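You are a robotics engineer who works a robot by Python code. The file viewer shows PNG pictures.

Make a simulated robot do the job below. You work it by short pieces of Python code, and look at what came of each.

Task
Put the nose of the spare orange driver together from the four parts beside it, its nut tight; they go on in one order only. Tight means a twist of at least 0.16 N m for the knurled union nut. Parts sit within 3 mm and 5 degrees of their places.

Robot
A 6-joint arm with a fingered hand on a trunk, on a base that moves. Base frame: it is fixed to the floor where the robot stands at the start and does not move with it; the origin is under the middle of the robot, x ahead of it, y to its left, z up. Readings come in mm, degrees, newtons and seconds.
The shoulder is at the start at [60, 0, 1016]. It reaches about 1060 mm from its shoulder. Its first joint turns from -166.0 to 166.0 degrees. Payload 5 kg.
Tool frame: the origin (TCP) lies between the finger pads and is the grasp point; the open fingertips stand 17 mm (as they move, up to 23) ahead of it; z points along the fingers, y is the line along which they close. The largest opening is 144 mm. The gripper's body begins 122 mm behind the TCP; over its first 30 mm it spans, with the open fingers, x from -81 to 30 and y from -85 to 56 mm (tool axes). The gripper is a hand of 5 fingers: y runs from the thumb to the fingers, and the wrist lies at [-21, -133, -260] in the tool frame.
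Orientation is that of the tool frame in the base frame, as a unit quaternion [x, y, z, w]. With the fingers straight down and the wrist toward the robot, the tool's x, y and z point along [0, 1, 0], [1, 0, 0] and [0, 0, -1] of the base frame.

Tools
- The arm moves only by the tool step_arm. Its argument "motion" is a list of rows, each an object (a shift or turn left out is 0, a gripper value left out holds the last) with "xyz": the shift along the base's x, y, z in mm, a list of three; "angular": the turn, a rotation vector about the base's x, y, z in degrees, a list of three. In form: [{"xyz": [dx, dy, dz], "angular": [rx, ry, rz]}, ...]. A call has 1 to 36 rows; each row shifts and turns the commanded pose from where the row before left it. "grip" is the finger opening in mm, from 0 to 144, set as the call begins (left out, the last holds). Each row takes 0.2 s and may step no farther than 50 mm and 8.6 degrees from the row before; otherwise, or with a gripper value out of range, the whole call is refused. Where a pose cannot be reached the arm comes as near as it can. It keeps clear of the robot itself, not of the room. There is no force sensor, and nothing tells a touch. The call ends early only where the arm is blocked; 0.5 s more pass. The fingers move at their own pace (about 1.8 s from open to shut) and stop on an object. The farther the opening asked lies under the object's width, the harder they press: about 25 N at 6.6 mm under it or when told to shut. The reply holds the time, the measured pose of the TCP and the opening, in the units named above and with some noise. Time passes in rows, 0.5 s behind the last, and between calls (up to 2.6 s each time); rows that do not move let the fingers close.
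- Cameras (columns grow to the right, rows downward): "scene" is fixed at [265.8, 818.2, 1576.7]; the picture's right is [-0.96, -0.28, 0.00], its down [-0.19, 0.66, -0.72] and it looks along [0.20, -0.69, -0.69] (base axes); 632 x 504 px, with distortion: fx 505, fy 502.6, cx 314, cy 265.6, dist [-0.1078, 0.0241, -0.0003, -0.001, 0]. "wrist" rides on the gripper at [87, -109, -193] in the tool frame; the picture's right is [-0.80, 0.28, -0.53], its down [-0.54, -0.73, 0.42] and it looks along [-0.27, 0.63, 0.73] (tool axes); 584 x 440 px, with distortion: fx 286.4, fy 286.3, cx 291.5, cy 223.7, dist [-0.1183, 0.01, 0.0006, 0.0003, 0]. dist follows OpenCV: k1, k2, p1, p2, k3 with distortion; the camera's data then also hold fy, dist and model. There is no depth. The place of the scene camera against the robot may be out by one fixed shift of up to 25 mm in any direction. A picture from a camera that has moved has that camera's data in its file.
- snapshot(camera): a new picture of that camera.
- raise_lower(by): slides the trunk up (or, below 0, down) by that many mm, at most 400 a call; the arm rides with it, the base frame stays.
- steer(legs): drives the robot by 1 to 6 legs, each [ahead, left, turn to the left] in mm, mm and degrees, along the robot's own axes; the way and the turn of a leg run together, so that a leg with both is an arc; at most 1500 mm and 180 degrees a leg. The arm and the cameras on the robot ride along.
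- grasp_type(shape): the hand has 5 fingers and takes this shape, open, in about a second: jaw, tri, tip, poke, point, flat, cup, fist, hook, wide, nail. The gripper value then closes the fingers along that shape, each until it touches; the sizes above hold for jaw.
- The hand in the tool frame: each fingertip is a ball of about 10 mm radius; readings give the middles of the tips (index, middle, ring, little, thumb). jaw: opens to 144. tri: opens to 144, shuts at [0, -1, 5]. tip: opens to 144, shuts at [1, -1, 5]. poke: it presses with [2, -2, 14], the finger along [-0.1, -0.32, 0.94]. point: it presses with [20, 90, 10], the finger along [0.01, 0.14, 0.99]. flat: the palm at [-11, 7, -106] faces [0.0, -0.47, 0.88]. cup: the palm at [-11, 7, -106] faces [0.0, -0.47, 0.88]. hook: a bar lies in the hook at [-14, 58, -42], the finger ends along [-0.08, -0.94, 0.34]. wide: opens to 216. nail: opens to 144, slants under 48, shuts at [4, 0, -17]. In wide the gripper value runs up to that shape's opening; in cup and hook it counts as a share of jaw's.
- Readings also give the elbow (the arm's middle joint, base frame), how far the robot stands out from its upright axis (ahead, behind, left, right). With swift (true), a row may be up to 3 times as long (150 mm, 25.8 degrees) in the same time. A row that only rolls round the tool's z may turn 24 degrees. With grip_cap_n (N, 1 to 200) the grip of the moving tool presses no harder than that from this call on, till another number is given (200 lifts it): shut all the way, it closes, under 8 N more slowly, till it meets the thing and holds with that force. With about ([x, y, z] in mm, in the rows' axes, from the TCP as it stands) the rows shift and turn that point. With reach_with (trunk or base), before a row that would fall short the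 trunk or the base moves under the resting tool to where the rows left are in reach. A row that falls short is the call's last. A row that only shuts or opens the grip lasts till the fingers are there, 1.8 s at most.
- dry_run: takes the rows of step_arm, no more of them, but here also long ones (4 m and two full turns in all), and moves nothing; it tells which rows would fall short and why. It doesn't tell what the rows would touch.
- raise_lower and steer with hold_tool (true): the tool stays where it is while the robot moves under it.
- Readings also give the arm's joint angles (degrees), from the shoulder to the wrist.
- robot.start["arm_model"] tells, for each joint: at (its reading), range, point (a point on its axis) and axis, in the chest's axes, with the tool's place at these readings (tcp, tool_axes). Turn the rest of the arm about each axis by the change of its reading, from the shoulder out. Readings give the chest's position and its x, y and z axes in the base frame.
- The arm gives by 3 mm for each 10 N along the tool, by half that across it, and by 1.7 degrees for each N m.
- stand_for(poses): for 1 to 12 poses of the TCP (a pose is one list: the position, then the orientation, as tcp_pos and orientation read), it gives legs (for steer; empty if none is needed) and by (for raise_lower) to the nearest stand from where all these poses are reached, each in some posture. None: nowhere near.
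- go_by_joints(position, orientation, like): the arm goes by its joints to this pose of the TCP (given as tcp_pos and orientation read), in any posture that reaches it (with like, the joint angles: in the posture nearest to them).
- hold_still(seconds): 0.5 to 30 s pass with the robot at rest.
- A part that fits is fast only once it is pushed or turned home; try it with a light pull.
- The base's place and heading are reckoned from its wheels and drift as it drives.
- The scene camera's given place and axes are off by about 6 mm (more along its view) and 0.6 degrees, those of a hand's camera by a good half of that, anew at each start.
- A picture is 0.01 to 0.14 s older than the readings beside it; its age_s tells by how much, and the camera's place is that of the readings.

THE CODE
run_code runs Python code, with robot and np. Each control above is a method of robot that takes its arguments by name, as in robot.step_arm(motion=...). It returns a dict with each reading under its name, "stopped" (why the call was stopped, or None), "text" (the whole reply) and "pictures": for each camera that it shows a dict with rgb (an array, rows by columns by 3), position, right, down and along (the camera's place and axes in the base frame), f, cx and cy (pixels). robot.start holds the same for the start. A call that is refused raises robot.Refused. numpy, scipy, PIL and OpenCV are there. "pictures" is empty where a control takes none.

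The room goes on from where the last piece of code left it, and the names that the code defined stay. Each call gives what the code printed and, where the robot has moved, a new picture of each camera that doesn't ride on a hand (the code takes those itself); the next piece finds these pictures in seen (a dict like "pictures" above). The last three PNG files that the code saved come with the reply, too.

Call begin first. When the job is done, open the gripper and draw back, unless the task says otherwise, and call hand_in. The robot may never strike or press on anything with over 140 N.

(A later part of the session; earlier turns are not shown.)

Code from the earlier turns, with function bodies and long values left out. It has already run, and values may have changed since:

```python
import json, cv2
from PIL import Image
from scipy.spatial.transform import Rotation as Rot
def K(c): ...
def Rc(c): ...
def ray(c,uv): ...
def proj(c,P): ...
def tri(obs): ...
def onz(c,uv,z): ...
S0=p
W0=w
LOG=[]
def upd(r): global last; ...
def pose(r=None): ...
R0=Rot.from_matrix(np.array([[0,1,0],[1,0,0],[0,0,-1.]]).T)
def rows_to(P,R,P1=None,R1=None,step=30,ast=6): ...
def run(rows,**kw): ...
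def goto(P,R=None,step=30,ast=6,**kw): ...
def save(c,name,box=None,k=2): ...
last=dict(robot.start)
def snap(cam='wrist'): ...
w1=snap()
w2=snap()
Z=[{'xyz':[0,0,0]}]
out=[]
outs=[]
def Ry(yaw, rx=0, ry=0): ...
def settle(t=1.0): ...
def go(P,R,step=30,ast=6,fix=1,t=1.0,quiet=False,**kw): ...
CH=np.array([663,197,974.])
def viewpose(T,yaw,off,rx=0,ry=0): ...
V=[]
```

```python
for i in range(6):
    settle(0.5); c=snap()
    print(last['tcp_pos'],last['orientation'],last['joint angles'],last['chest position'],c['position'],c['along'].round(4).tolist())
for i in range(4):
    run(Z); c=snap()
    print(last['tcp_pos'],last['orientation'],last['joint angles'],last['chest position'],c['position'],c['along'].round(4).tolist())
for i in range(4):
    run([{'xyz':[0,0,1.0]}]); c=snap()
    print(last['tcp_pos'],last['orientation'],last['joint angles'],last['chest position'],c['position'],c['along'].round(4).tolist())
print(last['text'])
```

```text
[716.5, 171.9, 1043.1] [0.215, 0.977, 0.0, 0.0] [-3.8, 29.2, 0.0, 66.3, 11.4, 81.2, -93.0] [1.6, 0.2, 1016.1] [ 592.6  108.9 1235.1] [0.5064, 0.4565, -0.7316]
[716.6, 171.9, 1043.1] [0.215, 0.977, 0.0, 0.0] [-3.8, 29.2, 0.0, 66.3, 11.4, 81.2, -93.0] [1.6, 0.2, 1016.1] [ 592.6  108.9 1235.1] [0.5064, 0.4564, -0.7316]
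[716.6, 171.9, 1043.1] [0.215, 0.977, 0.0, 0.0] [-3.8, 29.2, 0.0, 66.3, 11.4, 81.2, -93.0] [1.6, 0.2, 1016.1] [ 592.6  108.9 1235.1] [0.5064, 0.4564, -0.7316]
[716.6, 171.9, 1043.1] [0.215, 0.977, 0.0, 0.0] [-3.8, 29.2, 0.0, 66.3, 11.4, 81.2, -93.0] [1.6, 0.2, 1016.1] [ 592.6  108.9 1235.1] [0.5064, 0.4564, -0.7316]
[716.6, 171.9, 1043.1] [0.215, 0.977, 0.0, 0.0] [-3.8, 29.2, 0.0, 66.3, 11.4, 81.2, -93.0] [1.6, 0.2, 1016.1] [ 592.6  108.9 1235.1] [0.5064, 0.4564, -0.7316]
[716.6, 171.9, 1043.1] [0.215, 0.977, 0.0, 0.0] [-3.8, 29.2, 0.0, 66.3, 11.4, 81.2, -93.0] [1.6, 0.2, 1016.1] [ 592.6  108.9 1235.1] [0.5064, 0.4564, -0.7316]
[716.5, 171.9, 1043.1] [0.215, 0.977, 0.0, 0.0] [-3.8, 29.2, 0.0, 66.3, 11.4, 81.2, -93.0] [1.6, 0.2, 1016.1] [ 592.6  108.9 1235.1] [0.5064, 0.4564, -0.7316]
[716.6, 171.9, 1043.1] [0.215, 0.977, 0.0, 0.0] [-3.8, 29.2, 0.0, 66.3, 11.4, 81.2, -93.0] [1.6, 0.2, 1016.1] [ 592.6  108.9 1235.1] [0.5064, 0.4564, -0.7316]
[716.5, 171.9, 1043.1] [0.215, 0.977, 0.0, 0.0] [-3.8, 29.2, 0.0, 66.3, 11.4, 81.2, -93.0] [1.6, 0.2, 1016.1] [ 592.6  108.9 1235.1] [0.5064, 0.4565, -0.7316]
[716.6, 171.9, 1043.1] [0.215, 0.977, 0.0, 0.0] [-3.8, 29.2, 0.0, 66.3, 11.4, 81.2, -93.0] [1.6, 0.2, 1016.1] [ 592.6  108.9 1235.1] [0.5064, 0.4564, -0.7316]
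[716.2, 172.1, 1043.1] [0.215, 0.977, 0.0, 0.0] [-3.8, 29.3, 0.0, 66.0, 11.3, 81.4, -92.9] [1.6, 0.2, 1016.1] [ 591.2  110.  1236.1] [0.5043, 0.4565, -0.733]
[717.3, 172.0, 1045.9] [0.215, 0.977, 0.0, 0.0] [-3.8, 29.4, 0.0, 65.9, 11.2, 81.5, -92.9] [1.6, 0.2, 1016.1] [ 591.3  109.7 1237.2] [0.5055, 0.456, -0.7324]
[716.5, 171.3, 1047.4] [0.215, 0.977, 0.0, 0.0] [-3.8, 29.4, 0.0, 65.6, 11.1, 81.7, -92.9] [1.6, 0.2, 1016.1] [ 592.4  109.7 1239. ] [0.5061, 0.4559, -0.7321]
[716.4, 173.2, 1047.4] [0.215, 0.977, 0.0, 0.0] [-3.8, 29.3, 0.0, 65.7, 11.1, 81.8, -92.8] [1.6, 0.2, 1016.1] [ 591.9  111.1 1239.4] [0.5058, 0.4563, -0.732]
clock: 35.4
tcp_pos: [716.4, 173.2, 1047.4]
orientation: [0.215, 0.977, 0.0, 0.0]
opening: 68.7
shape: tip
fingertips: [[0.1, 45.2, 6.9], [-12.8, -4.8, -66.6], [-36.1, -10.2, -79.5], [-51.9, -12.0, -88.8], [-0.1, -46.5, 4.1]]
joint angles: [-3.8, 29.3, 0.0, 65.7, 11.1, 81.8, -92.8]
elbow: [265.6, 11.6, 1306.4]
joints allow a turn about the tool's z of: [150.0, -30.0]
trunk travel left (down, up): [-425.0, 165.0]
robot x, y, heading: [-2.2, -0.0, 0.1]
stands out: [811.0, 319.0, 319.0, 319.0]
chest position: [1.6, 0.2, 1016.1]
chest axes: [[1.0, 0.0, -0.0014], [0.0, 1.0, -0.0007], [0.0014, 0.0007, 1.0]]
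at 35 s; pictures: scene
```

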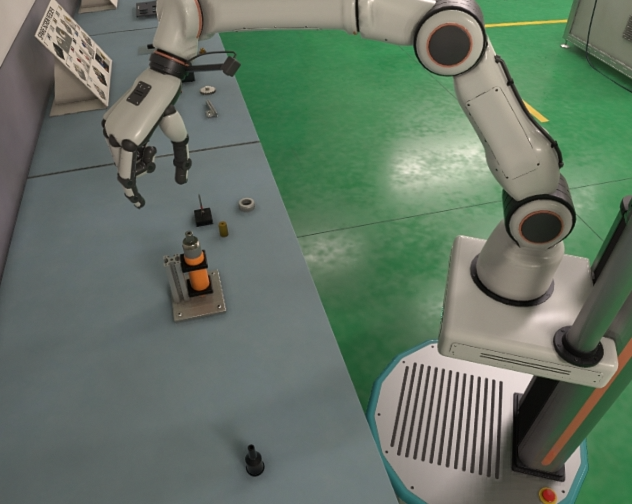

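```python
CP=np.array([716.6,172.1,1047.4]); CR=Ry(65.1)
RES=[]
def run(rows,**kw):
    global CP,CR
    r=None
    for i in range(0,len(rows),36):
        part=rows[i:i+36]
        r=upd(robot.step_arm(motion=part,**kw))
        for q in part:
            CP=CP+np.array(q.get('xyz',[0,0,0]),float); CR=Rot.from_rotvec(np.radians(q.get('angular',[0,0,0])))*CR
        if r['stopped']: print('STOPPED',r['stopped'],r['text']); raise RuntimeError('stopped')
    return r
def resid():
    p_,R_=pose(); return p_-CP,np.degrees((R_*CR.inv()).as_rotvec())
def go(P,R=None,step=30,ast=6,t=0.7,quiet=False,**kw):
    if R is None: R=CR
    P=np.array(P,float)
    run(rows_to(P,R,CP,CR,step=step,ast=ast),**kw)
    if t: settle(t)
    e,a=resid(); RES.append((CP.copy(),CR.as_quat(),e,a))
    if not quiet: print('cmd',CP,'res',e,a,'open',last['opening'])
def snap(cam='wrist'):
    r=robot.snapshot(camera=cam); c=dict(r['pictures'][cam]); r=last
    c['tcp']=np.array(r['tcp_pos']); c['q']=np.array(r['orientation']); c['cam']=cam
    c['tips']=np.array(r['fingertips']); c['opening']=r['opening']; c['joints']=r['joint angles']
    c['CP']=CP.copy(); c['CQ']=CR.as_quat()
    LOG.append(c); c['id']=len(LOG)-1; return c
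BOX=np.array([[x,y,z] for x in(-82,34) for y in(-94,91) for z in(-184,16)]+[[110,-130,-170],[110,-90,-170]])
def lowz(P,R): return (R.apply(BOX)+P)[:,2].min()
VS=[]
plan=[(65,[30,20,90],0,0),(85,[50,30,90],0,0),(50,[110,0,80],0,15),(32,[80,60,110],15,0),(32,[20,-10,120],-15,0),(15,[40,40,110],0,-15),
      (0,[120,-20,70],0,0),(-20,[50,20,80],0,0),(-45,[60,0,80],0,0),(-45,[100,80,110],10,10),(-20,[140,40,90],0,20),(10,[30,0,100],-10,10)]
for yaw,off,rx,ry in plan:
    P,R=viewpose(CH,yaw,off,rx,ry)
    d=robot.dry_run(motion=rows_to(P,R,CP,CR))['text']
    if not d.startswith('every') or lowz(P,R)<1000: print('skip',yaw,off,lowz(P,R),d[:100]); continue
    go(P,R); c=snap(); VS.append(c)
def sheet(ims,cols,name):
    h,w_=ims[0].shape[:2]; ims=list(ims)+[np.zeros_like(ims[0])]*((-len(ims))%cols)
    Image.fromarray(np.vstack([np.hstack(ims[i:i+cols]) for i in range(0,len(ims),cols)])).save(name)
def crop(c,uv,h,k):
    u,v=int(round(uv[0])),int(round(uv[1]))
    return np.array(Image.fromarray(c['rgb']).crop((u-h,v-h,u+h,v+h)).resize((2*h*k,2*h*k),Image.BICUBIC))
sheet([crop(c,proj(c,CH)[0],45,4) for c in VS],4,'a.png')
```

```text
cmd [ 681.74  166.2  1064.  ] res [-0.34 -1.5  -0.4 ] [0.   0.   0.18] open 68.7
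cmd [ 710.2   162.76 1064.  ] res [-0.6  -0.56 -0.2 ] [ 0.22 -0.24 -0.16] open 68.7
skip 50 [110, 0, 80] 986.1259962228164 every row is in reach
fingertips at the last pose, as now bent (base frame): [[788.0, 150.0, 1017.0]
cmd [ 680.39  113.53 1095.78] res [-1.39 -0.63  1.32] [ 0.35 -0.11 -0.07] open 68.7
cmd [ 655.45  168.7  1092.5 ] res [-0.15 -2.2   0.9 ] [-0.11 -0.16 -0.06] open 68.7
cmd [ 626.99  176.83 1090.6 ] res [ 0.21 -0.53 -0.5 ] [-0.39 -0.23 -0.14] open 68.7
cmd [ 683.   77. 1044.] res [-0.  -0.8 -0.5] [-0.41 -0.24  0.32] open 68.7
cmd [ 627.11  156.86 1054.  ] res [-0.41 -1.16  0.7 ] [-0.23  0.12  0.05] open 68.7
cmd [ 620.57  154.57 1054.  ] res [-0.27  0.13  0.8 ] [-0.53 -0.22  0.03] open 68.7
cmd [ 535.72  156.41 1077.21] res [ 0.58 -1.31  0.09] [-0.55 -0.1   0.11] open 68.7
skip -20 [140, 40, 90] 967.6087821198588 every row is in reach
fingertips at the last pose, as now bent (base frame): [[612.0, 44.0, 1005.0],
cmd [ 654.56  147.97 1065.79] res [-0.66  1.33  0.71] [-0.08 -0.51  0.08] open 68.7
at 57 s; pictures: scene, a.png
```

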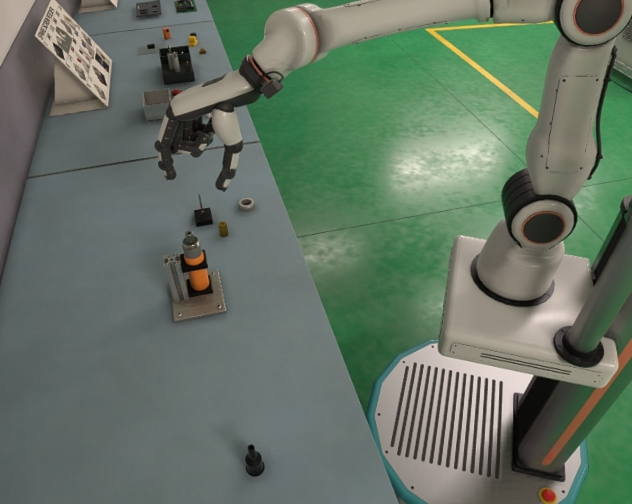

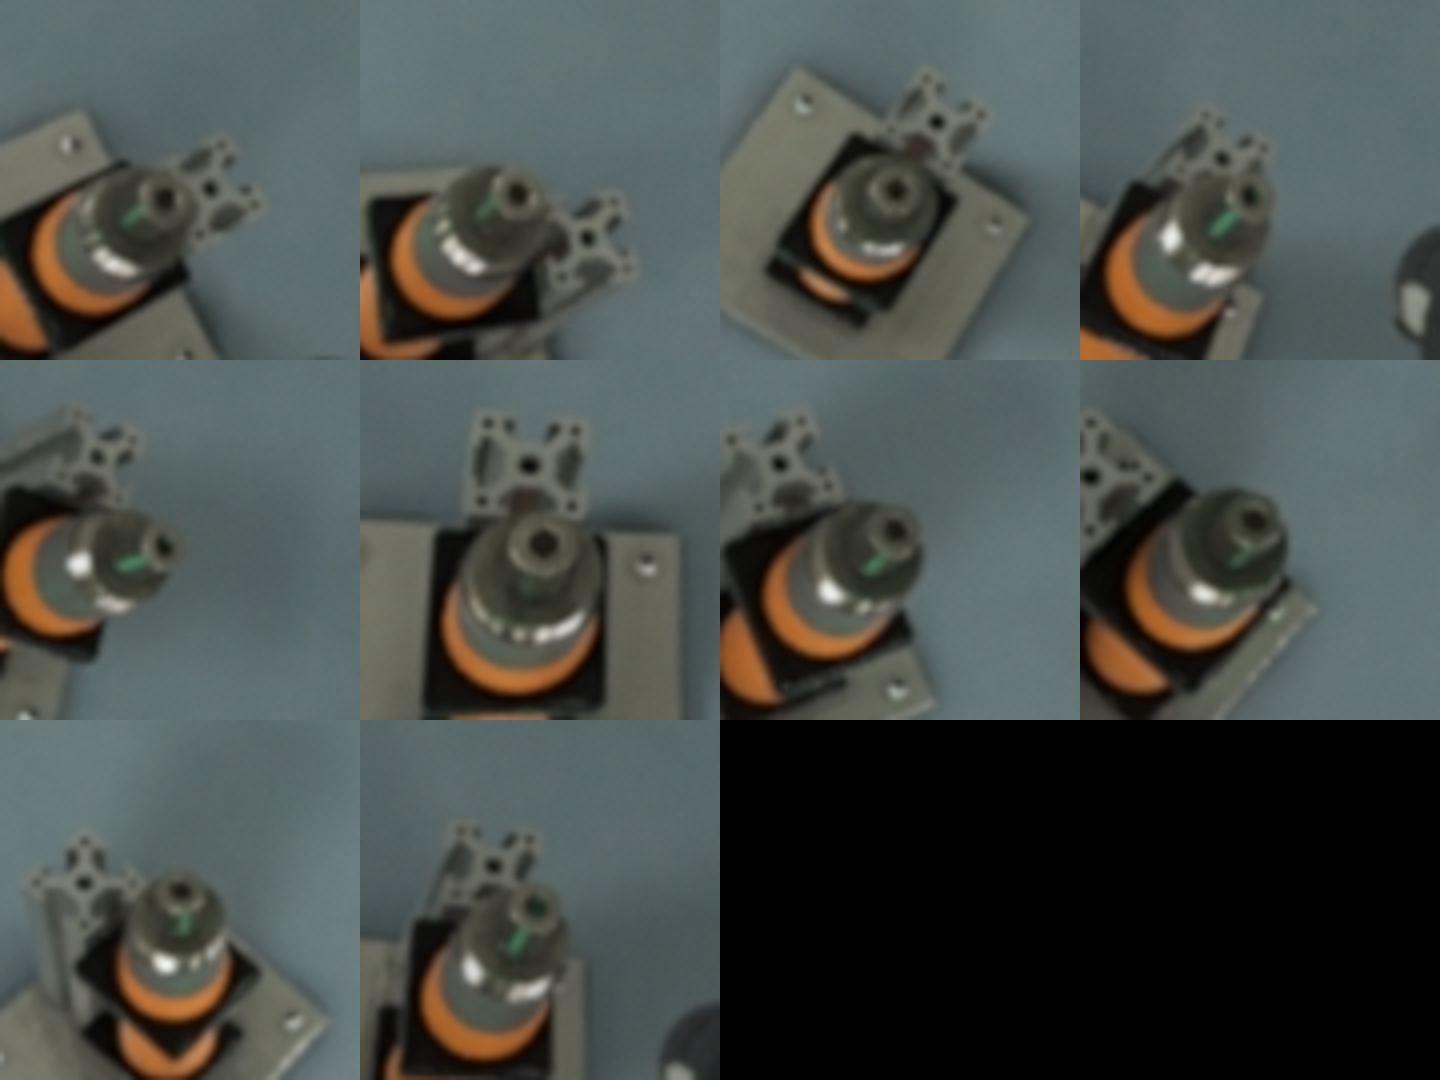

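```python
BIT=np.array([770,-30,850.]);SPR=np.array([700,9,830.]);NUT=np.array([686,-104,815.])
go([640,-40,1060],Ry(0))
VP=[]
plan=[(BIT,0,[70,30,85],0,0),(BIT,30,[40,60,90],0,0),(BIT,60,[70,40,85],0,0),(BIT,-35,[80,50,85],0,0),(BIT,0,[90,70,60],-20,-10),
      (NUT,-30,[50,0,110],0,0),(NUT,0,[50,20,70],0,0),(NUT,35,[50,20,70],0,0),(NUT,60,[70,20,60],0,0)]
for T,yaw,off,rx,ry in plan:
    P,R=viewpose(T,yaw,off,rx,ry)
    d=robot.dry_run(motion=rows_to(P,R,CP,CR))['text']
    print(P,lowz(P,R),d[:30])
    if not d.startswith('every') or lowz(P,R)<(895 if T is BIT else 850): print('skip',yaw,off,lowz(P,R),d[:100]); continue
    if T is NUT and P[2]<900:
        pts=R.apply(BOX)+P
    go(P,R); c=snap(); VP.append(c)
sheet([crop(c,proj(c,BIT)[0],45,4) for c in VP],4,'a.png')
sheet([crop(c,proj(c,SPR)[0],30,6) for c in VP],4,'b.png')
sheet([crop(c,proj(c,NUT)[0],30,6) for c in VP],4,'c.png')
```

```text
cmd [ 640.  -40. 1060.] res [-2.1 -2.5  0.8] [-0.16 -0.32  0.32] open 68.7
[ 740. -100.  935.] 919.0 every row is in reach
fingerti
cmd [ 740. -100.  935.] res [ 0.8 -0.8  0.6] [-0.16 -0.49  0.32] open 68.7
[738.04 -94.64 940.  ] 924.0 every row is in reach
fingerti
cmd [738.04 -94.64 940.  ] res [ 1.36 -1.96  1.2 ] [ 0.18 -0.37 -0.  ] open 68.7
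[810.62 -99.64 935.  ] 919.0 every row is in reach
fingerti
cmd [810.62 -99.64 935.  ] res [-0.52 -1.36  0.1 ] [ 0.44 -0.12 -0.02] open 68.7
[683.16 -66.85 935.  ] 919.0 every row is in reach
fingerti
cmd [683.16 -66.85 935.  ] res [ 0.54 -1.55 -0.1 ] [-0.2  -0.11 -0.08] open 68.7
[ 681.09 -110.54  896.98] 844.4145136468973 would fall short: row 7 (row 7
skip 0 [90, 70, 60] 844.4145136468973 would fall short: row 7 (row 7: joint 4 at its end (1 is at the shoulder); short by 9.0 mm and 6.0 d
[ 661.  -147.3  925. ] 909.0 every row is in reach
fingerti
cmd [ 661.  -147.3  925. ] res [ 0.1 -2.1 -0.3] [-0.34 -0.33  0.26] open 68.7
[ 666. -154.  885.] 869.0 every row is in reach
fingerti
cmd [ 666. -154.  885.] res [-0.9 -2.7  0.4] [-0.16 -0.32  0.16] open 68.7
[ 698.3  -156.43  885.  ] 869.0 every row is in reach
fingerti
cmd [ 698.3  -156.43  885.  ] res [-0.6  -0.27  0.5 ] [ 0.41 -0.21 -0.03] open 68.7
[ 736.62 -156.32  875.  ] 859.0 every row is in reach
fingerti
cmd [ 736.62 -156.32  875.  ] res [-1.42 -0.78  0.2 ] [ 0.08 -0.14 -0.13] open 68.7
at 81 s; pictures: scene, a.png, b.png, c.png
```

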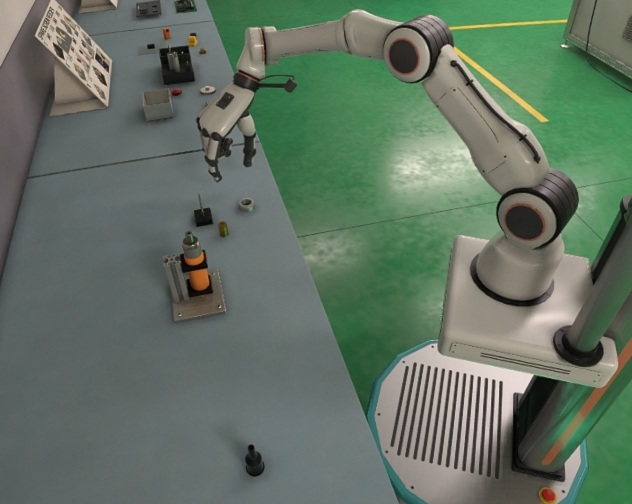

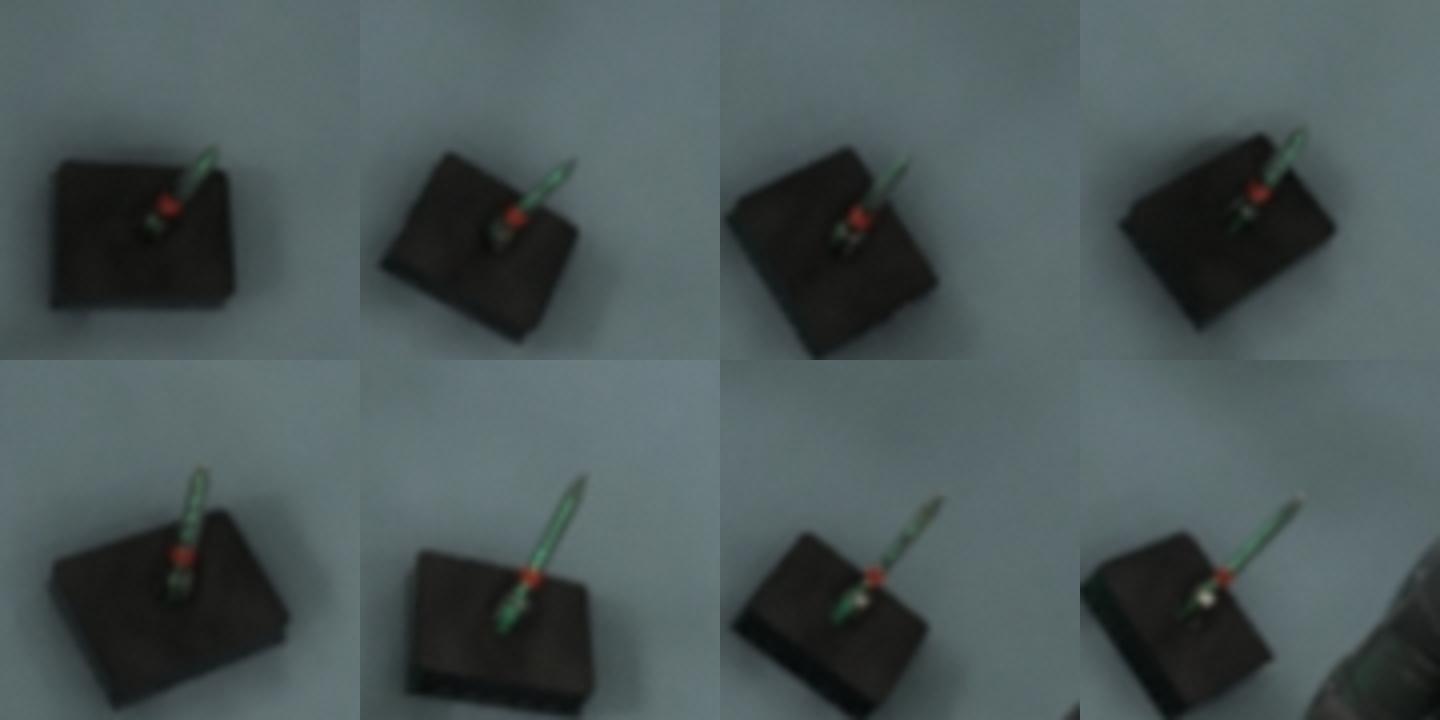

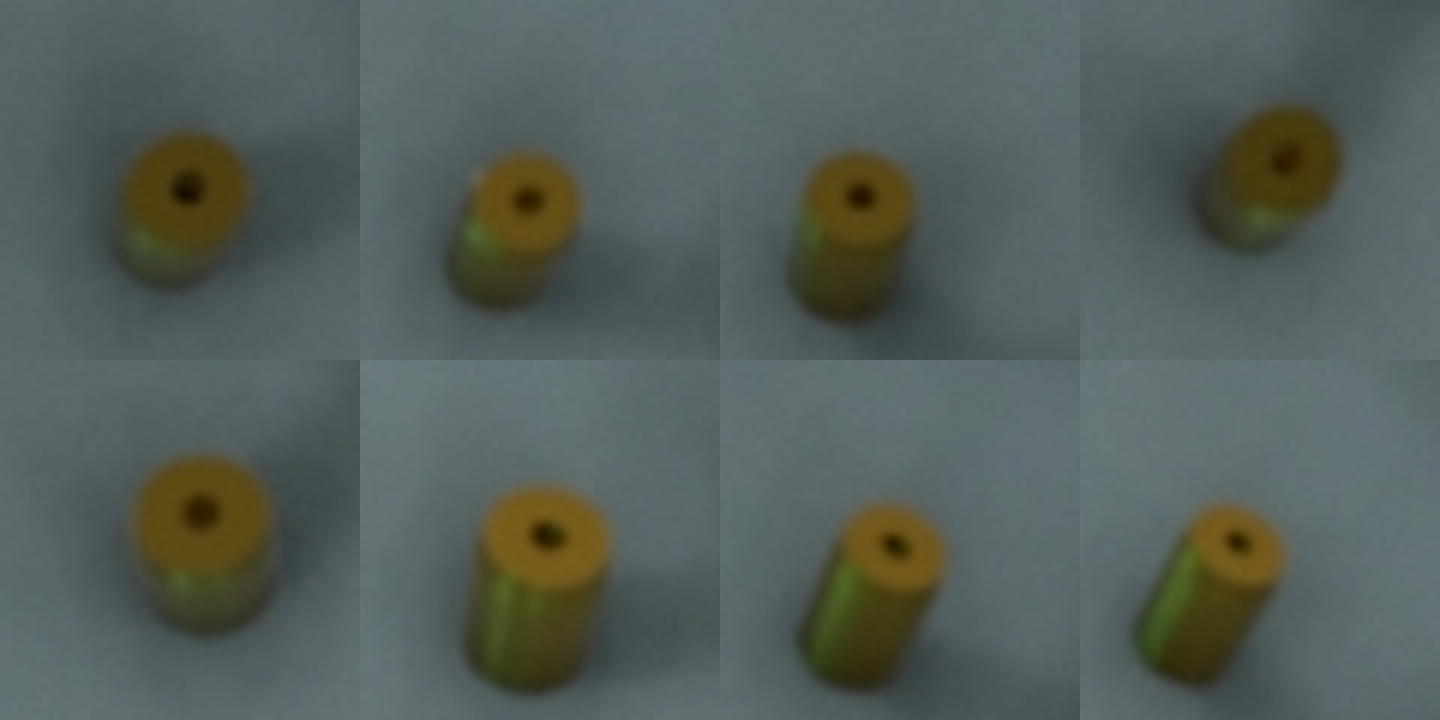

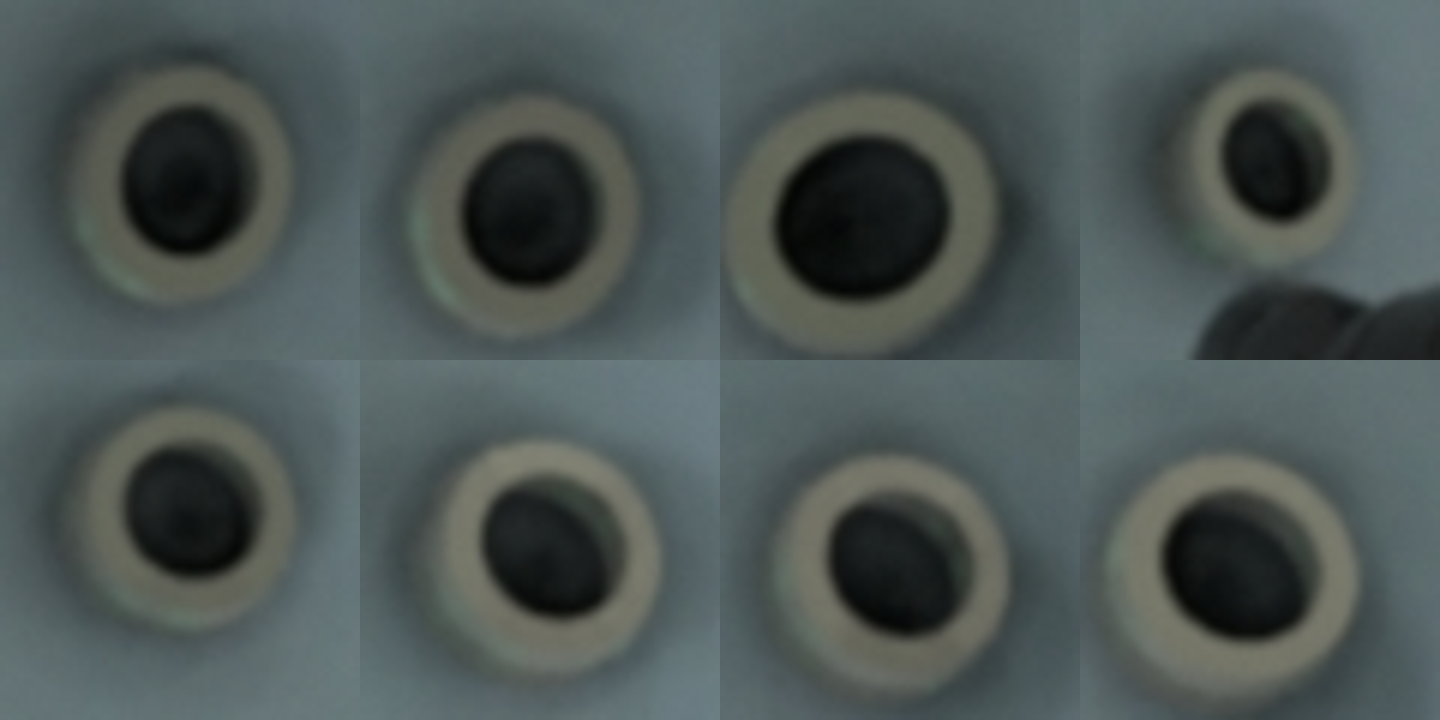

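```python
from scipy import ndimage as ndi, optimize as opt
def gray(c): return c['rgb'].astype(float).mean(2)
def dot(img,uv,s1=1.3,s2=3.0,rad=5):
    # minimum of a difference of Gaussians, to subpixel
    u,v=int(round(uv[0])),int(round(uv[1])); h=rad+12
    if u-h<0 or v-h<0 or u+h>=img.shape[1] or v+h>=img.shape[0]: return None
    a=img[v-h:v+h+1,u-h:u+h+1]
    d=ndi.gaussian_filter(a,s1)-ndi.gaussian_filter(a,s2)
    sub=d[12:-12,12:-12]; j,i=np.unravel_index(sub.argmin(),sub.shape)
    if i in(0,2*rad) or j in (0,2*rad): return None
    f=lambda x: ndi.map_coordinates(d,[[x[1]],[x[0]]],order=3)[0]
    x=opt.minimize(f,[i+12,j+12],method='Nelder-Mead',options=dict(xatol=0.01,initial_simplex=[[i+12,j+12],[i+12.5,j+12],[i+12,j+12.5]])).x
    return np.array([u-h+x[0],v-h+x[1]]),f(x)
def redn(c):
    a=c['rgb'].astype(float); return -(a[...,0]-a[...,1])
PR=tri([(VS[0],proj(VS[0],CH)[0]+np.array([210-180,188-180])/4),(VS[5],proj(VS[5],CH)[0]+np.array([529-540,466-540])/4),(VS[8],proj(VS[8],CH)[0]+np.array([85-180,883-900])/4)]);print(PR)
RR=tri([(VP[0],proj(VP[0],BIT)[0]+np.array([168-180,207-180])/4),(VP[7],proj(VP[7],BIT)[0]+np.array([1223-1260,578-540])/4),(VP[4],proj(VP[4],BIT)[0]+np.array([182-180,557-540])/4)]);print(RR)
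SP=tri([(VP[0],proj(VP[0],SPR)[0]+np.array([188-180,188-180])/6),(VP[7],proj(VP[7],SPR)[0]+np.array([1238-1260,542-540])/6),(VP[4],proj(VP[4],SPR)[0]+np.array([200-180,512-540])/6)]);print(SP)
PTS={'chuck':CH.copy(),'prof':PR[0],'red':RR[0],'bush':SP[0]}
OBS=[]
for c in VS+VP:
    g=gray(c)
    for n,P in PTS.items():
        uv=proj(c,P)[0]
        o=dot(redn(c) if n=='red' else g,uv,rad=6 if n!='prof' else 4)
        if o is not None and o[1]<-3.5: OBS.append((c,n,o[0])); print(c['id'],n,o[0]-uv,round(o[1],1))
ims=[]
for c,n,uv in OBS:
    im=crop(c,uv,12,6).copy(); x=(uv-np.round(uv)+12.5)*6-0.5
    cv2.drawMarker(im,(int(round(x[0])),int(round(x[1]))),(255,0,255),cv2.MARKER_CROSS,10); cv2.putText(im,f"{c['id']} {n}",(2,12),0,0.45,(255,255,0)); ims.append(im)
sheet(ims,10,'a.png')
```

```text
(array([699.96, 217.51, 913.44]), [3.9, 1.4, 3.5])
(array([770.93, -31.77, 832.79]), [1.0, 2.9, 3.8])
(array([699.51,   7.01, 831.3 ]), [0.3, 4.0, 4.3])
32 chuck [-4.5   4.41] -26.9
32 prof [-3.27  1.24] -25.2
34 chuck [-1.54  1.99] -24.2
34 prof [-1.91 -0.22] -28.5
35 chuck [-2.96  3.35] -27.0
35 prof [-2.47  0.4 ] -22.0
36 chuck [-4.39  1.52] -27.3
36 prof [ 3.18 -0.06] -17.8
36 bush [-5.02  3.84] -16.3
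37 chuck [-0.22  1.02] -26.2
37 prof [-1.9  -1.11] -39.5
37 red [-0.06  0.05] -16.9
38 chuck [-1.35 -2.6 ] -24.5
38 red [ 0.52 -1.87] -11.0
38 bush [ 0.76 -2.14] -17.2
39 chuck [-1.25 -5.01] -22.2
39 red [ 0.9  -3.65] -11.6
39 bush [ 0.82 -3.79] -15.9
40 chuck [-0.64 -2.97] -26.2
40 prof [-1.83 -3.2 ] -23.6
40 red [-0.01 -2.73] -16.9
40 bush [ 0.24 -3.08] -18.5
41 chuck [-1.28  0.94] -22.6
41 prof [-1.89 -1.4 ] -24.6
41 bush [ 0.63 -0.16] -12.6
42 red [-0.42 -0.14] -23.0
42 bush [-0.83  0.04] -17.8
43 red [-2.55  2.1 ] -25.6
43 bush [-3.32  1.93] -18.3
44 prof [ 1.77 -3.35] -21.7
45 red [ 1.85 -2.57] -23.7
45 bush [ 1.41 -3.18] -10.3
46 red [ 0.5  -4.37] -21.6
46 bush [ 0.28 -5.28] -17.3
47 red [ 0.28 -1.69] -30.3
47 bush [-0.87 -1.53] -25.3
48 red [-0.93 -0.46] -26.1
48 bush [-2.33 -0.27] -21.1
49 red [-2.7 -0.7] -24.0
49 bush [-3.76 -1.13] -20.9
at 81 s; pictures: a.png
```

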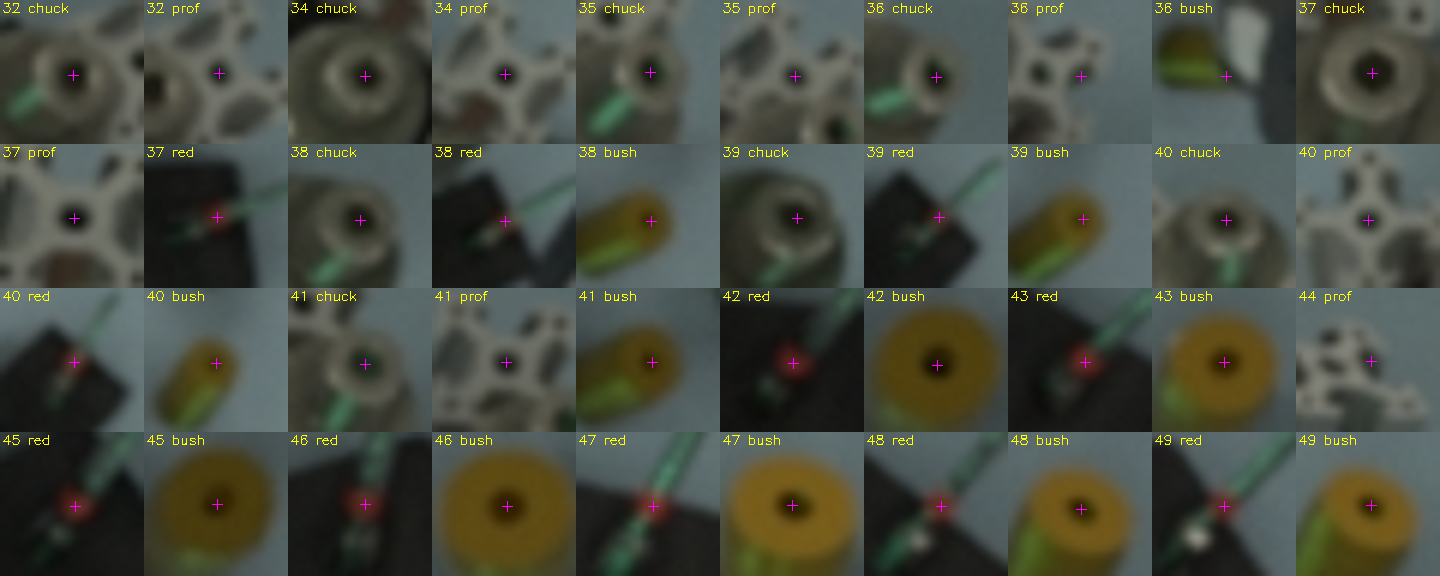

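```python
OBS=[o for o in OBS if (o[0]['id'],o[1]) not in [(36,'prof'),(36,'bush'),(44,'prof')]]
# nominal mount
Ms=[(Rot.from_quat(c['q']).inv().apply(c['position']-c['tcp']),Rot.from_quat(c['q']).inv()*Rot.from_matrix(Rc(c))) for c in VS+VP]
T0=np.mean([m[0] for m in Ms],0); RM0=Rot.concatenate([m[1] for m in Ms]).mean(); print(T0,RM0.as_matrix())
E=np.array([r[2] for r in RES]); A=np.array([Rot.from_quat(r[1]).inv().apply(r[3]) for r in RES]); print('res pos',E.mean(0),E.std(0),'ang tool',A.mean(0),A.std(0))
def toolpose(c,src):
    if src=='cmd': return c['CP'],Rot.from_quat(c['CQ'])
    if src=='read': return c['tcp'],Rot.from_quat(c['q'])
    if src=='cam':
        R=Rot.from_matrix(Rc(c))*RM0.inv(); return c['position']-R.apply(T0),R
def camfrom(c,P,R,he):
    M=(R*RM0*Rot.from_rotvec(np.radians(he[3:6]))).as_matrix()
    d=dict(c); d.update(position=P+R.apply(T0+he[:3]),right=M[:,0],down=M[:,1],along=M[:,2]); return d
def BA(OBS,PTS,src):
    names=list(PTS)
    def f(x):
        r=[]
        cache={}
        for c,n,uv in OBS:
            if c['id'] not in cache: cache[c['id']]=camfrom(c,*toolpose(c,src),x[:6])
            i=names.index(n); r+=list(proj(cache[c['id']],x[6+3*i:9+3*i])[0]-uv)
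        return np.r_[r,x[:3]/8,x[3:6]/1.5]
    x0=np.r_[np.zeros(6),np.concatenate([PTS[n] for n in names])]
    s=opt.least_squares(f,x0,loss='soft_l1',f_scale=1.0)
    r=s.fun[:-6]; cov=np.linalg.inv(s.jac.T@s.jac)*r.var()
    print(src,'rms',r.std().round(3),'he',s.x[:6],'+-',np.sqrt(np.diag(cov))[:6]); 
    out={n:s.x[6+3*i:9+3*i] for i,n in enumerate(names)}; print(out)
    return s.x[:6],out,r.reshape(-1,2)
for src in ['cmd','read','cam']: he,pts,rr=BA(OBS,PTS,src)
```

```text
[  87.54 -109.16 -192.1 ] [[-0.8  -0.54 -0.27]
 [ 0.28 -0.73  0.63]
 [-0.53  0.42  0.73]]
res pos [-0.3  -1.12  0.33] [0.81 0.95 0.55] ang tool [-0.29 -0.13 -0.07] [0.17 0.18 0.16]
cmd rms 0.447 he [-5.02  2.05  6.14 -0.06  0.46 -0.08] +- [0.63 0.59 1.1  0.09 0.11 0.1 ]
{'chuck': array([665.57, 191.03, 968.19]), 'prof': array([701.68, 212.94, 912.28]), 'red': array([770.55, -37.25, 832.77]), 'bush': array([700.53,   1.29, 830.92])}
read rms 0.464 he [-5.37  3.29  1.84 -0.46  0.15 -0.13] +- [0.65 0.63 1.08 0.09 0.11 0.1 ]
{'chuck': array([665.16, 189.65, 969.37]), 'prof': array([700.85, 211.44, 913.71]), 'red': array([770.04, -38.81, 835.63]), 'bush': array([700.03,  -0.2 , 833.6 ])}
cam rms 0.499 he [-4.31  1.45 -0.21 -0.27  0.26 -0.13] +- [0.71 0.7  1.12 0.11 0.12 0.11]
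{'chuck': array([665.16, 191.01, 969.37]), 'prof': array([701.87, 213.51, 911.91]), 'red': array([769.61, -37.86, 837.62]), 'bush': array([699.13,   0.72, 835.56])}
at 81 s; pictures: none, as the robot has not moved
```

```python
go([680,-100,1080],Ry(30))
CH=np.array([665.5,191,969.])
VT=[]
plan=[(30,[40,90,110],30,0),(30,[0,60,150],25,-20),(30,[20,-20,140],0,-30),(30,[130,30,130],0,28),(30,[110,110,120],22,22),(30,[50,-30,130],-18,0),(75,[60,60,120],20,10)]
for yaw,off,rx,ry in plan:
    P,R=viewpose(CH,yaw,off,rx,ry)
    d=robot.dry_run(motion=rows_to(P,R,CP,CR))['text']
    if not d.startswith('every') or lowz(P,R)<1000: print('skip',yaw,off,lowz(P,R),d[:100]); continue
    go(P,R); c=snap(); VT.append(c); c2=snap('scene')
sheet([crop(c,proj(c,CH)[0],60,3) for c in VT],4,'a.png')
SLV=np.array([435,505,840.])
go([500,330,1100],Ry(40))
VL=[]
for yaw,off,rx,ry in [(40,[60,30,110],0,0),(80,[50,20,100],0,0),(10,[50,20,100],0,0),(40,[30,-20,110],-20,-10)]:
    P,R=viewpose(SLV,yaw,off,rx,ry)
    d=robot.dry_run(motion=rows_to(P,R,CP,CR))['text']
    if not d.startswith('every') or lowz(P,R)<905: print('skip',yaw,off,lowz(P,R),d[:100]); continue
    go(P,R); c=snap(); VL.append(c)
sheet([crop(c,proj(c,SLV)[0],50,6) for c in VL],2,'b.png')
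```

```text
cmd [ 680. -100. 1080.] res [-0.6 -0.7  0.1] [ 0.18 -0.37  0.16] open 68.7
cmd [ 665.63  144.89 1109.26] res [-0.13 -0.09  0.54] [ 0.03 -0.39 -0.19] open 68.7
cmd [ 645.07  241.71 1121.02] res [ 0.13 -2.51  1.38] [-0.04 -0.18  0.42] open 68.7
cmd [ 656.48  246.62 1100.24] res [ 0.32 -0.42  0.76] [ 0.11 -0.28  0.21] open 68.7
skip 30 [130, 30, 130] 970.1280542753088 every row is in reach
fingertips at the last pose, as now bent (base frame): [[765.0, 47.0, 1019.0],
skip 30 [110, 110, 120] 994.8294055773645 every row is in reach
fingertips at the last pose, as now bent (base frame): [[717.0, 48.0, 1051.0],
cmd [ 680.42  141.88 1101.91] res [-0.72 -2.78  1.29] [ 0.12 -0.34  0.21] open 68.7
skip 75 [60, 60, 120] 1030.4722058107593 would fall short: row 10, 11 (row 10: the arm is stretched; short by 6.0 mm and 5.0 degrees; the las
cmd [ 500.  330. 1100.] res [-0.  -1.   0.6] [ 0.11 -0.3   0.1 ] open 68.7
cmd [450.59 439.75 950.  ] res [ 0.21 -2.35  1.  ] [ 0.11 -0.3   0.1 ] open 68.7
cmd [480.77 476.62 940.  ] res [ 0.63 -1.62  1.8 ] [ 0.43 -0.38 -0.1 ] open 68.7
cmd [423.99 452.29 940.  ] res [ 0.21 -1.19  1.3 ] [-0.06 -0.25  0.14] open 68.7
skip 40 [30, -20, 110] 901.0712077332427 every row is in reach
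fingertips at the last pose, as now bent (base frame): [[461.0, 512.0, 965.0],
at 106 s; pictures: scene, a.png, b.png
```

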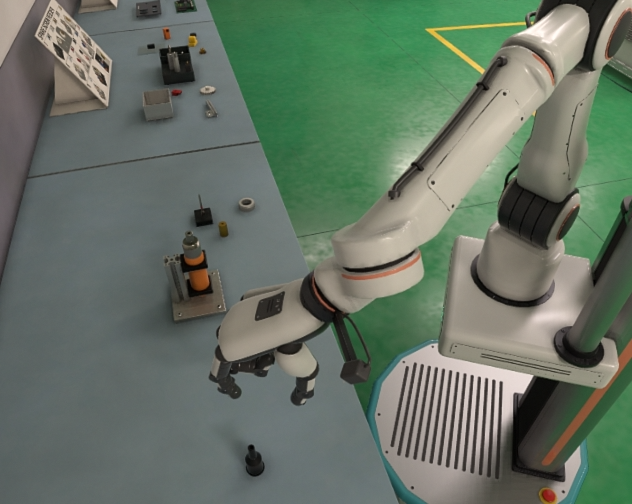

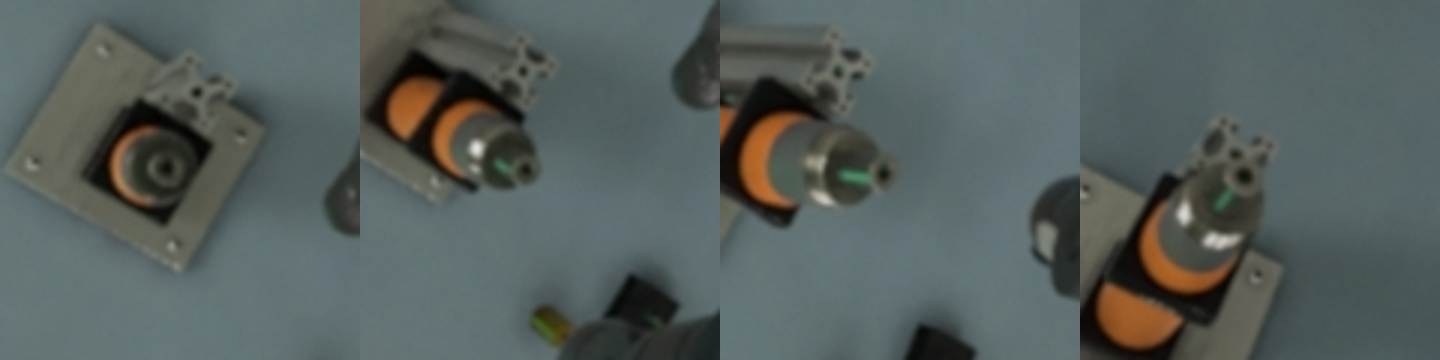

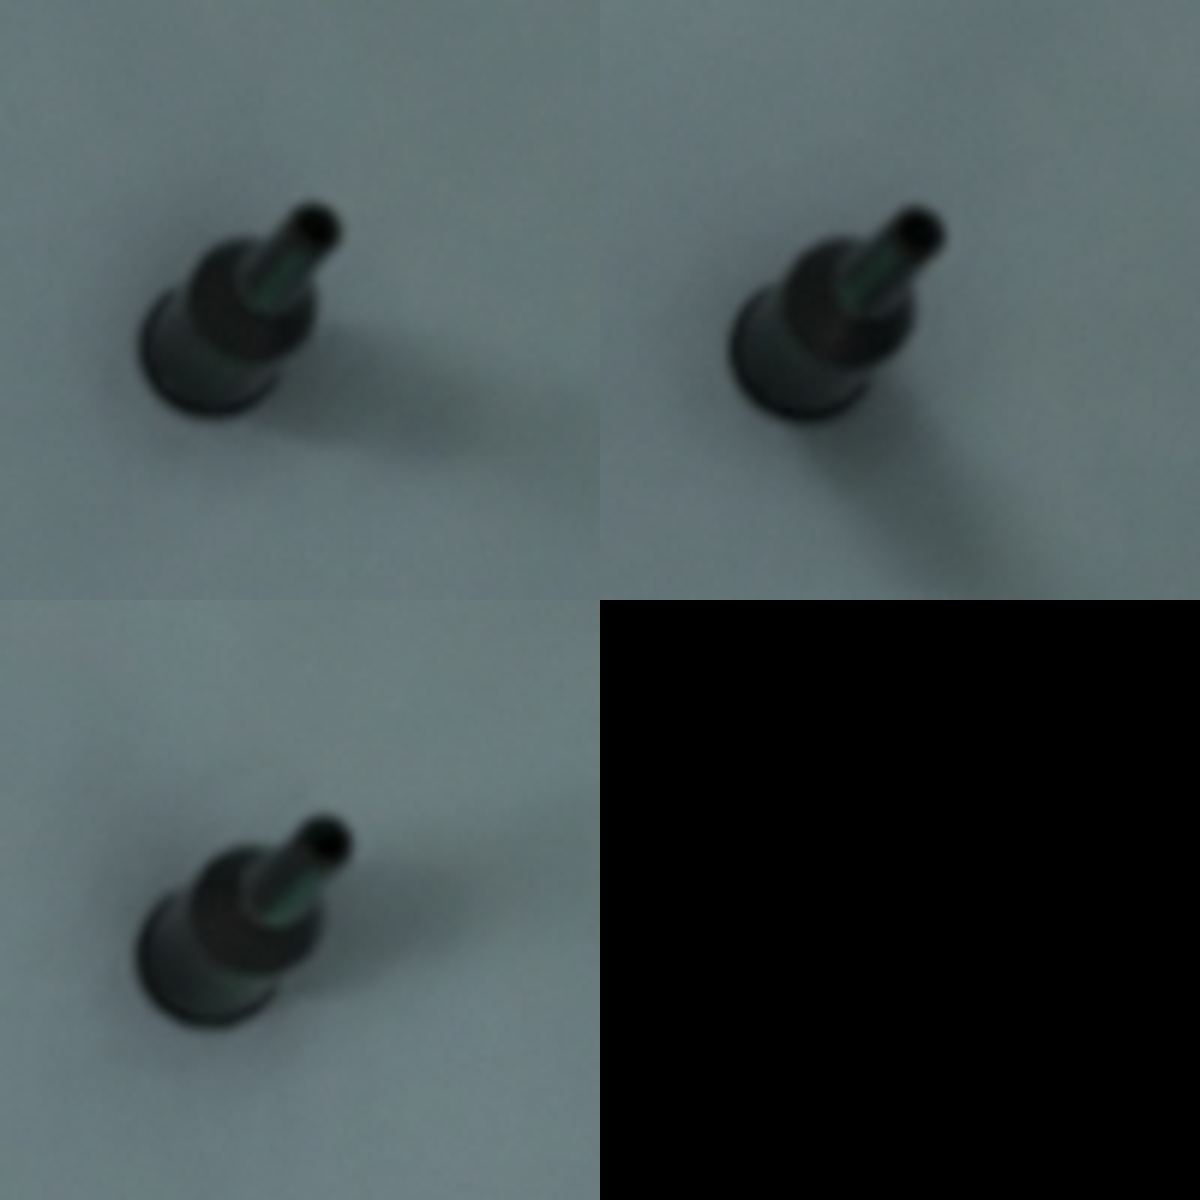

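```python
E=np.array([r[2] for r in RES]); A=np.array([Rot.from_quat(r[1]).inv().apply(r[3]) for r in RES]); print('res pos',E.mean(0),E.std(0),'ang tool',A.mean(0),A.std(0))
DP=E.mean(0); DR=Rot.from_rotvec(np.radians(A.mean(0)))
_tp=toolpose
def toolpose(c,src):
    if src=='cmdb': return c['CP']+c.get('DP',DP),Rot.from_quat(c['CQ'])*c.get('DR',DR)
    if src=='fuse':
        L=[toolpose(c,s) for s in ('cmdb','read','cam')]; wt=np.array([0.45,0.3,0.25])
        return sum(w_*l[0] for w_,l in zip(wt,L)),Rot.concatenate([l[1] for l in L]).mean(wt)
    return _tp(c,src)
he,pts,rr=BA(OBS,PTS,'fuse')
def cam(c): return camfrom(c,*toolpose(c,'fuse'),he) if c['cam']=='wrist' else SC(c)
pts['sleeve']=tri([(cam(c),proj(c,SLV)[0].round()+(np.array(u)-300)/6-0.42) for c,u in zip(VL,[(316,228),(319,232),(326,242)])])[0]
OBS=[]
for c in VS+VP+VT+VL:
    g=gray(c); cc=cam(c)
    for n,P in pts.items():
        if ((P-cc['position'])@cc['along'])<100: continue
        uv=proj(cc,P)[0]
        o=dot(redn(c) if n=='red' else g,uv,rad=3)
        if o is not None and o[1]<-8 and np.linalg.norm(o[0]-uv)<2.2: OBS.append((c,n,o[0]))
print(len(OBS))
for src in ['cmdb','read','cam','fuse']: he,pts2,rr=BA(OBS,pts,src)
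pts=pts2
for o,r_ in zip(OBS,rr): 
    if np.linalg.norm(r_)>0.8: print(o[0]['id'],o[1],r_)
def toolcam(c): return camfrom(c,np.zeros(3),Rot.identity(),he)
def overlay(c,cc,uv0,h,k,curves,col=(255,0,255)):
    im=crop(c,uv0,h,k).copy(); o=np.round(uv0)-h
    for Pp in curves:
        x=(proj(cc,Pp)-o+0.5)*k-0.5
        if len(x)==1: cv2.drawMarker(im,tuple(np.round(x[0]).astype(int).tolist()),col,cv2.MARKER_CROSS,8)
        else: cv2.polylines(im,[np.round(x*16).astype(np.int32)],False,col,1,cv2.LINE_AA,4)
    return im
def ball(cc,P,r):
    d=P-cc['position']; d/=np.linalg.norm(d); a=np.cross(d,[1,0.3,0.1]);a/=np.linalg.norm(a);b=np.cross(d,a); t=np.linspace(0,2*np.pi,40)[:,None]
    return P+r*(np.cos(t)*a+np.sin(t)*b)
ims=[]
for c in [w2,LOG[3],LOG[5],LOG[9],LOG[11],VL[0]]:
    cc=toolcam(c); ims.append(overlay(c,cc,np.array([285,270.]),80,3,[ball(cc,c['tips'][i],9) for i in (0,1,2,4)]))
sheet(ims,3,'a.png')
```

```text
res pos [-0.2  -1.21  0.54] [0.72 0.95 0.61] ang tool [-0.31 -0.12 -0.07] [0.15 0.16 0.16]
fuse rms 0.252 he [-5.14  2.73  2.95 -0.33  0.21 -0.07] +- [0.34 0.33 0.54 0.05 0.06 0.05]
{'chuck': array([665.23, 190.05, 969.13]), 'prof': array([701.39, 212.08, 912.91]), 'red': array([770.11, -38.45, 835.09]), 'bush': array([700.  ,   0.12, 833.08])}
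62
cmdb rms 0.6 he [-6.34  1.62  4.91 -0.14  0.23  0.12] +- [0.66 0.6  0.9  0.09 0.1  0.09]
{'chuck': array([665.12, 189.59, 968.38]), 'prof': array([701.45, 211.92, 911.86]), 'red': array([770.17, -38.98, 833.56]), 'bush': array([700.04,  -0.25, 831.59]), 'sleeve': array([433.41, 503.14, 870.19])}
read rms 0.559 he [-5.34  1.73  3.8  -0.28  0.33  0.05] +- [0.61 0.58 0.76 0.08 0.1  0.08]
{'chuck': array([665.02, 189.74, 968.28]), 'prof': array([701.39, 211.88, 911.99]), 'red': array([769.89, -39.07, 834.58]), 'bush': array([699.9 ,  -0.24, 832.39]), 'sleeve': array([434.47, 502.87, 869.63])}
cam rms 0.559 he [-4.23  0.73  3.48 -0.24  0.38  0.06] +- [0.62 0.54 0.74 0.08 0.09 0.07]
{'chuck': array([664.8 , 191.15, 967.08]), 'prof': array([701.04, 213.42, 910.94]), 'red': array([769.53, -38.25, 834.16]), 'bush': array([699.33,   0.75, 831.76]), 'sleeve': array([433.65, 503.86, 869.93])}
fuse rms 0.387 he [-5.52  1.36  4.25 -0.19  0.3   0.08] +- [0.4  0.37 0.49 0.05 0.06 0.05]
{'chuck': array([664.99, 190.04, 968.04]), 'prof': array([701.37, 212.29, 911.62]), 'red': array([769.97, -38.8 , 834.02]), 'bush': array([699.85,   0.01, 831.86]), 'sleeve': array([433.76, 503.27, 869.99])}
33 sleeve [ 0.96 -0.42]
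37 bush [1.17 0.92]
44 red [ 1.06 -0.6 ]
46 bush [0.82 0.63]
50 bush [-0.22 -0.78]
59 sleeve [0.06 1.01]
at 106 s; pictures: a.png
```

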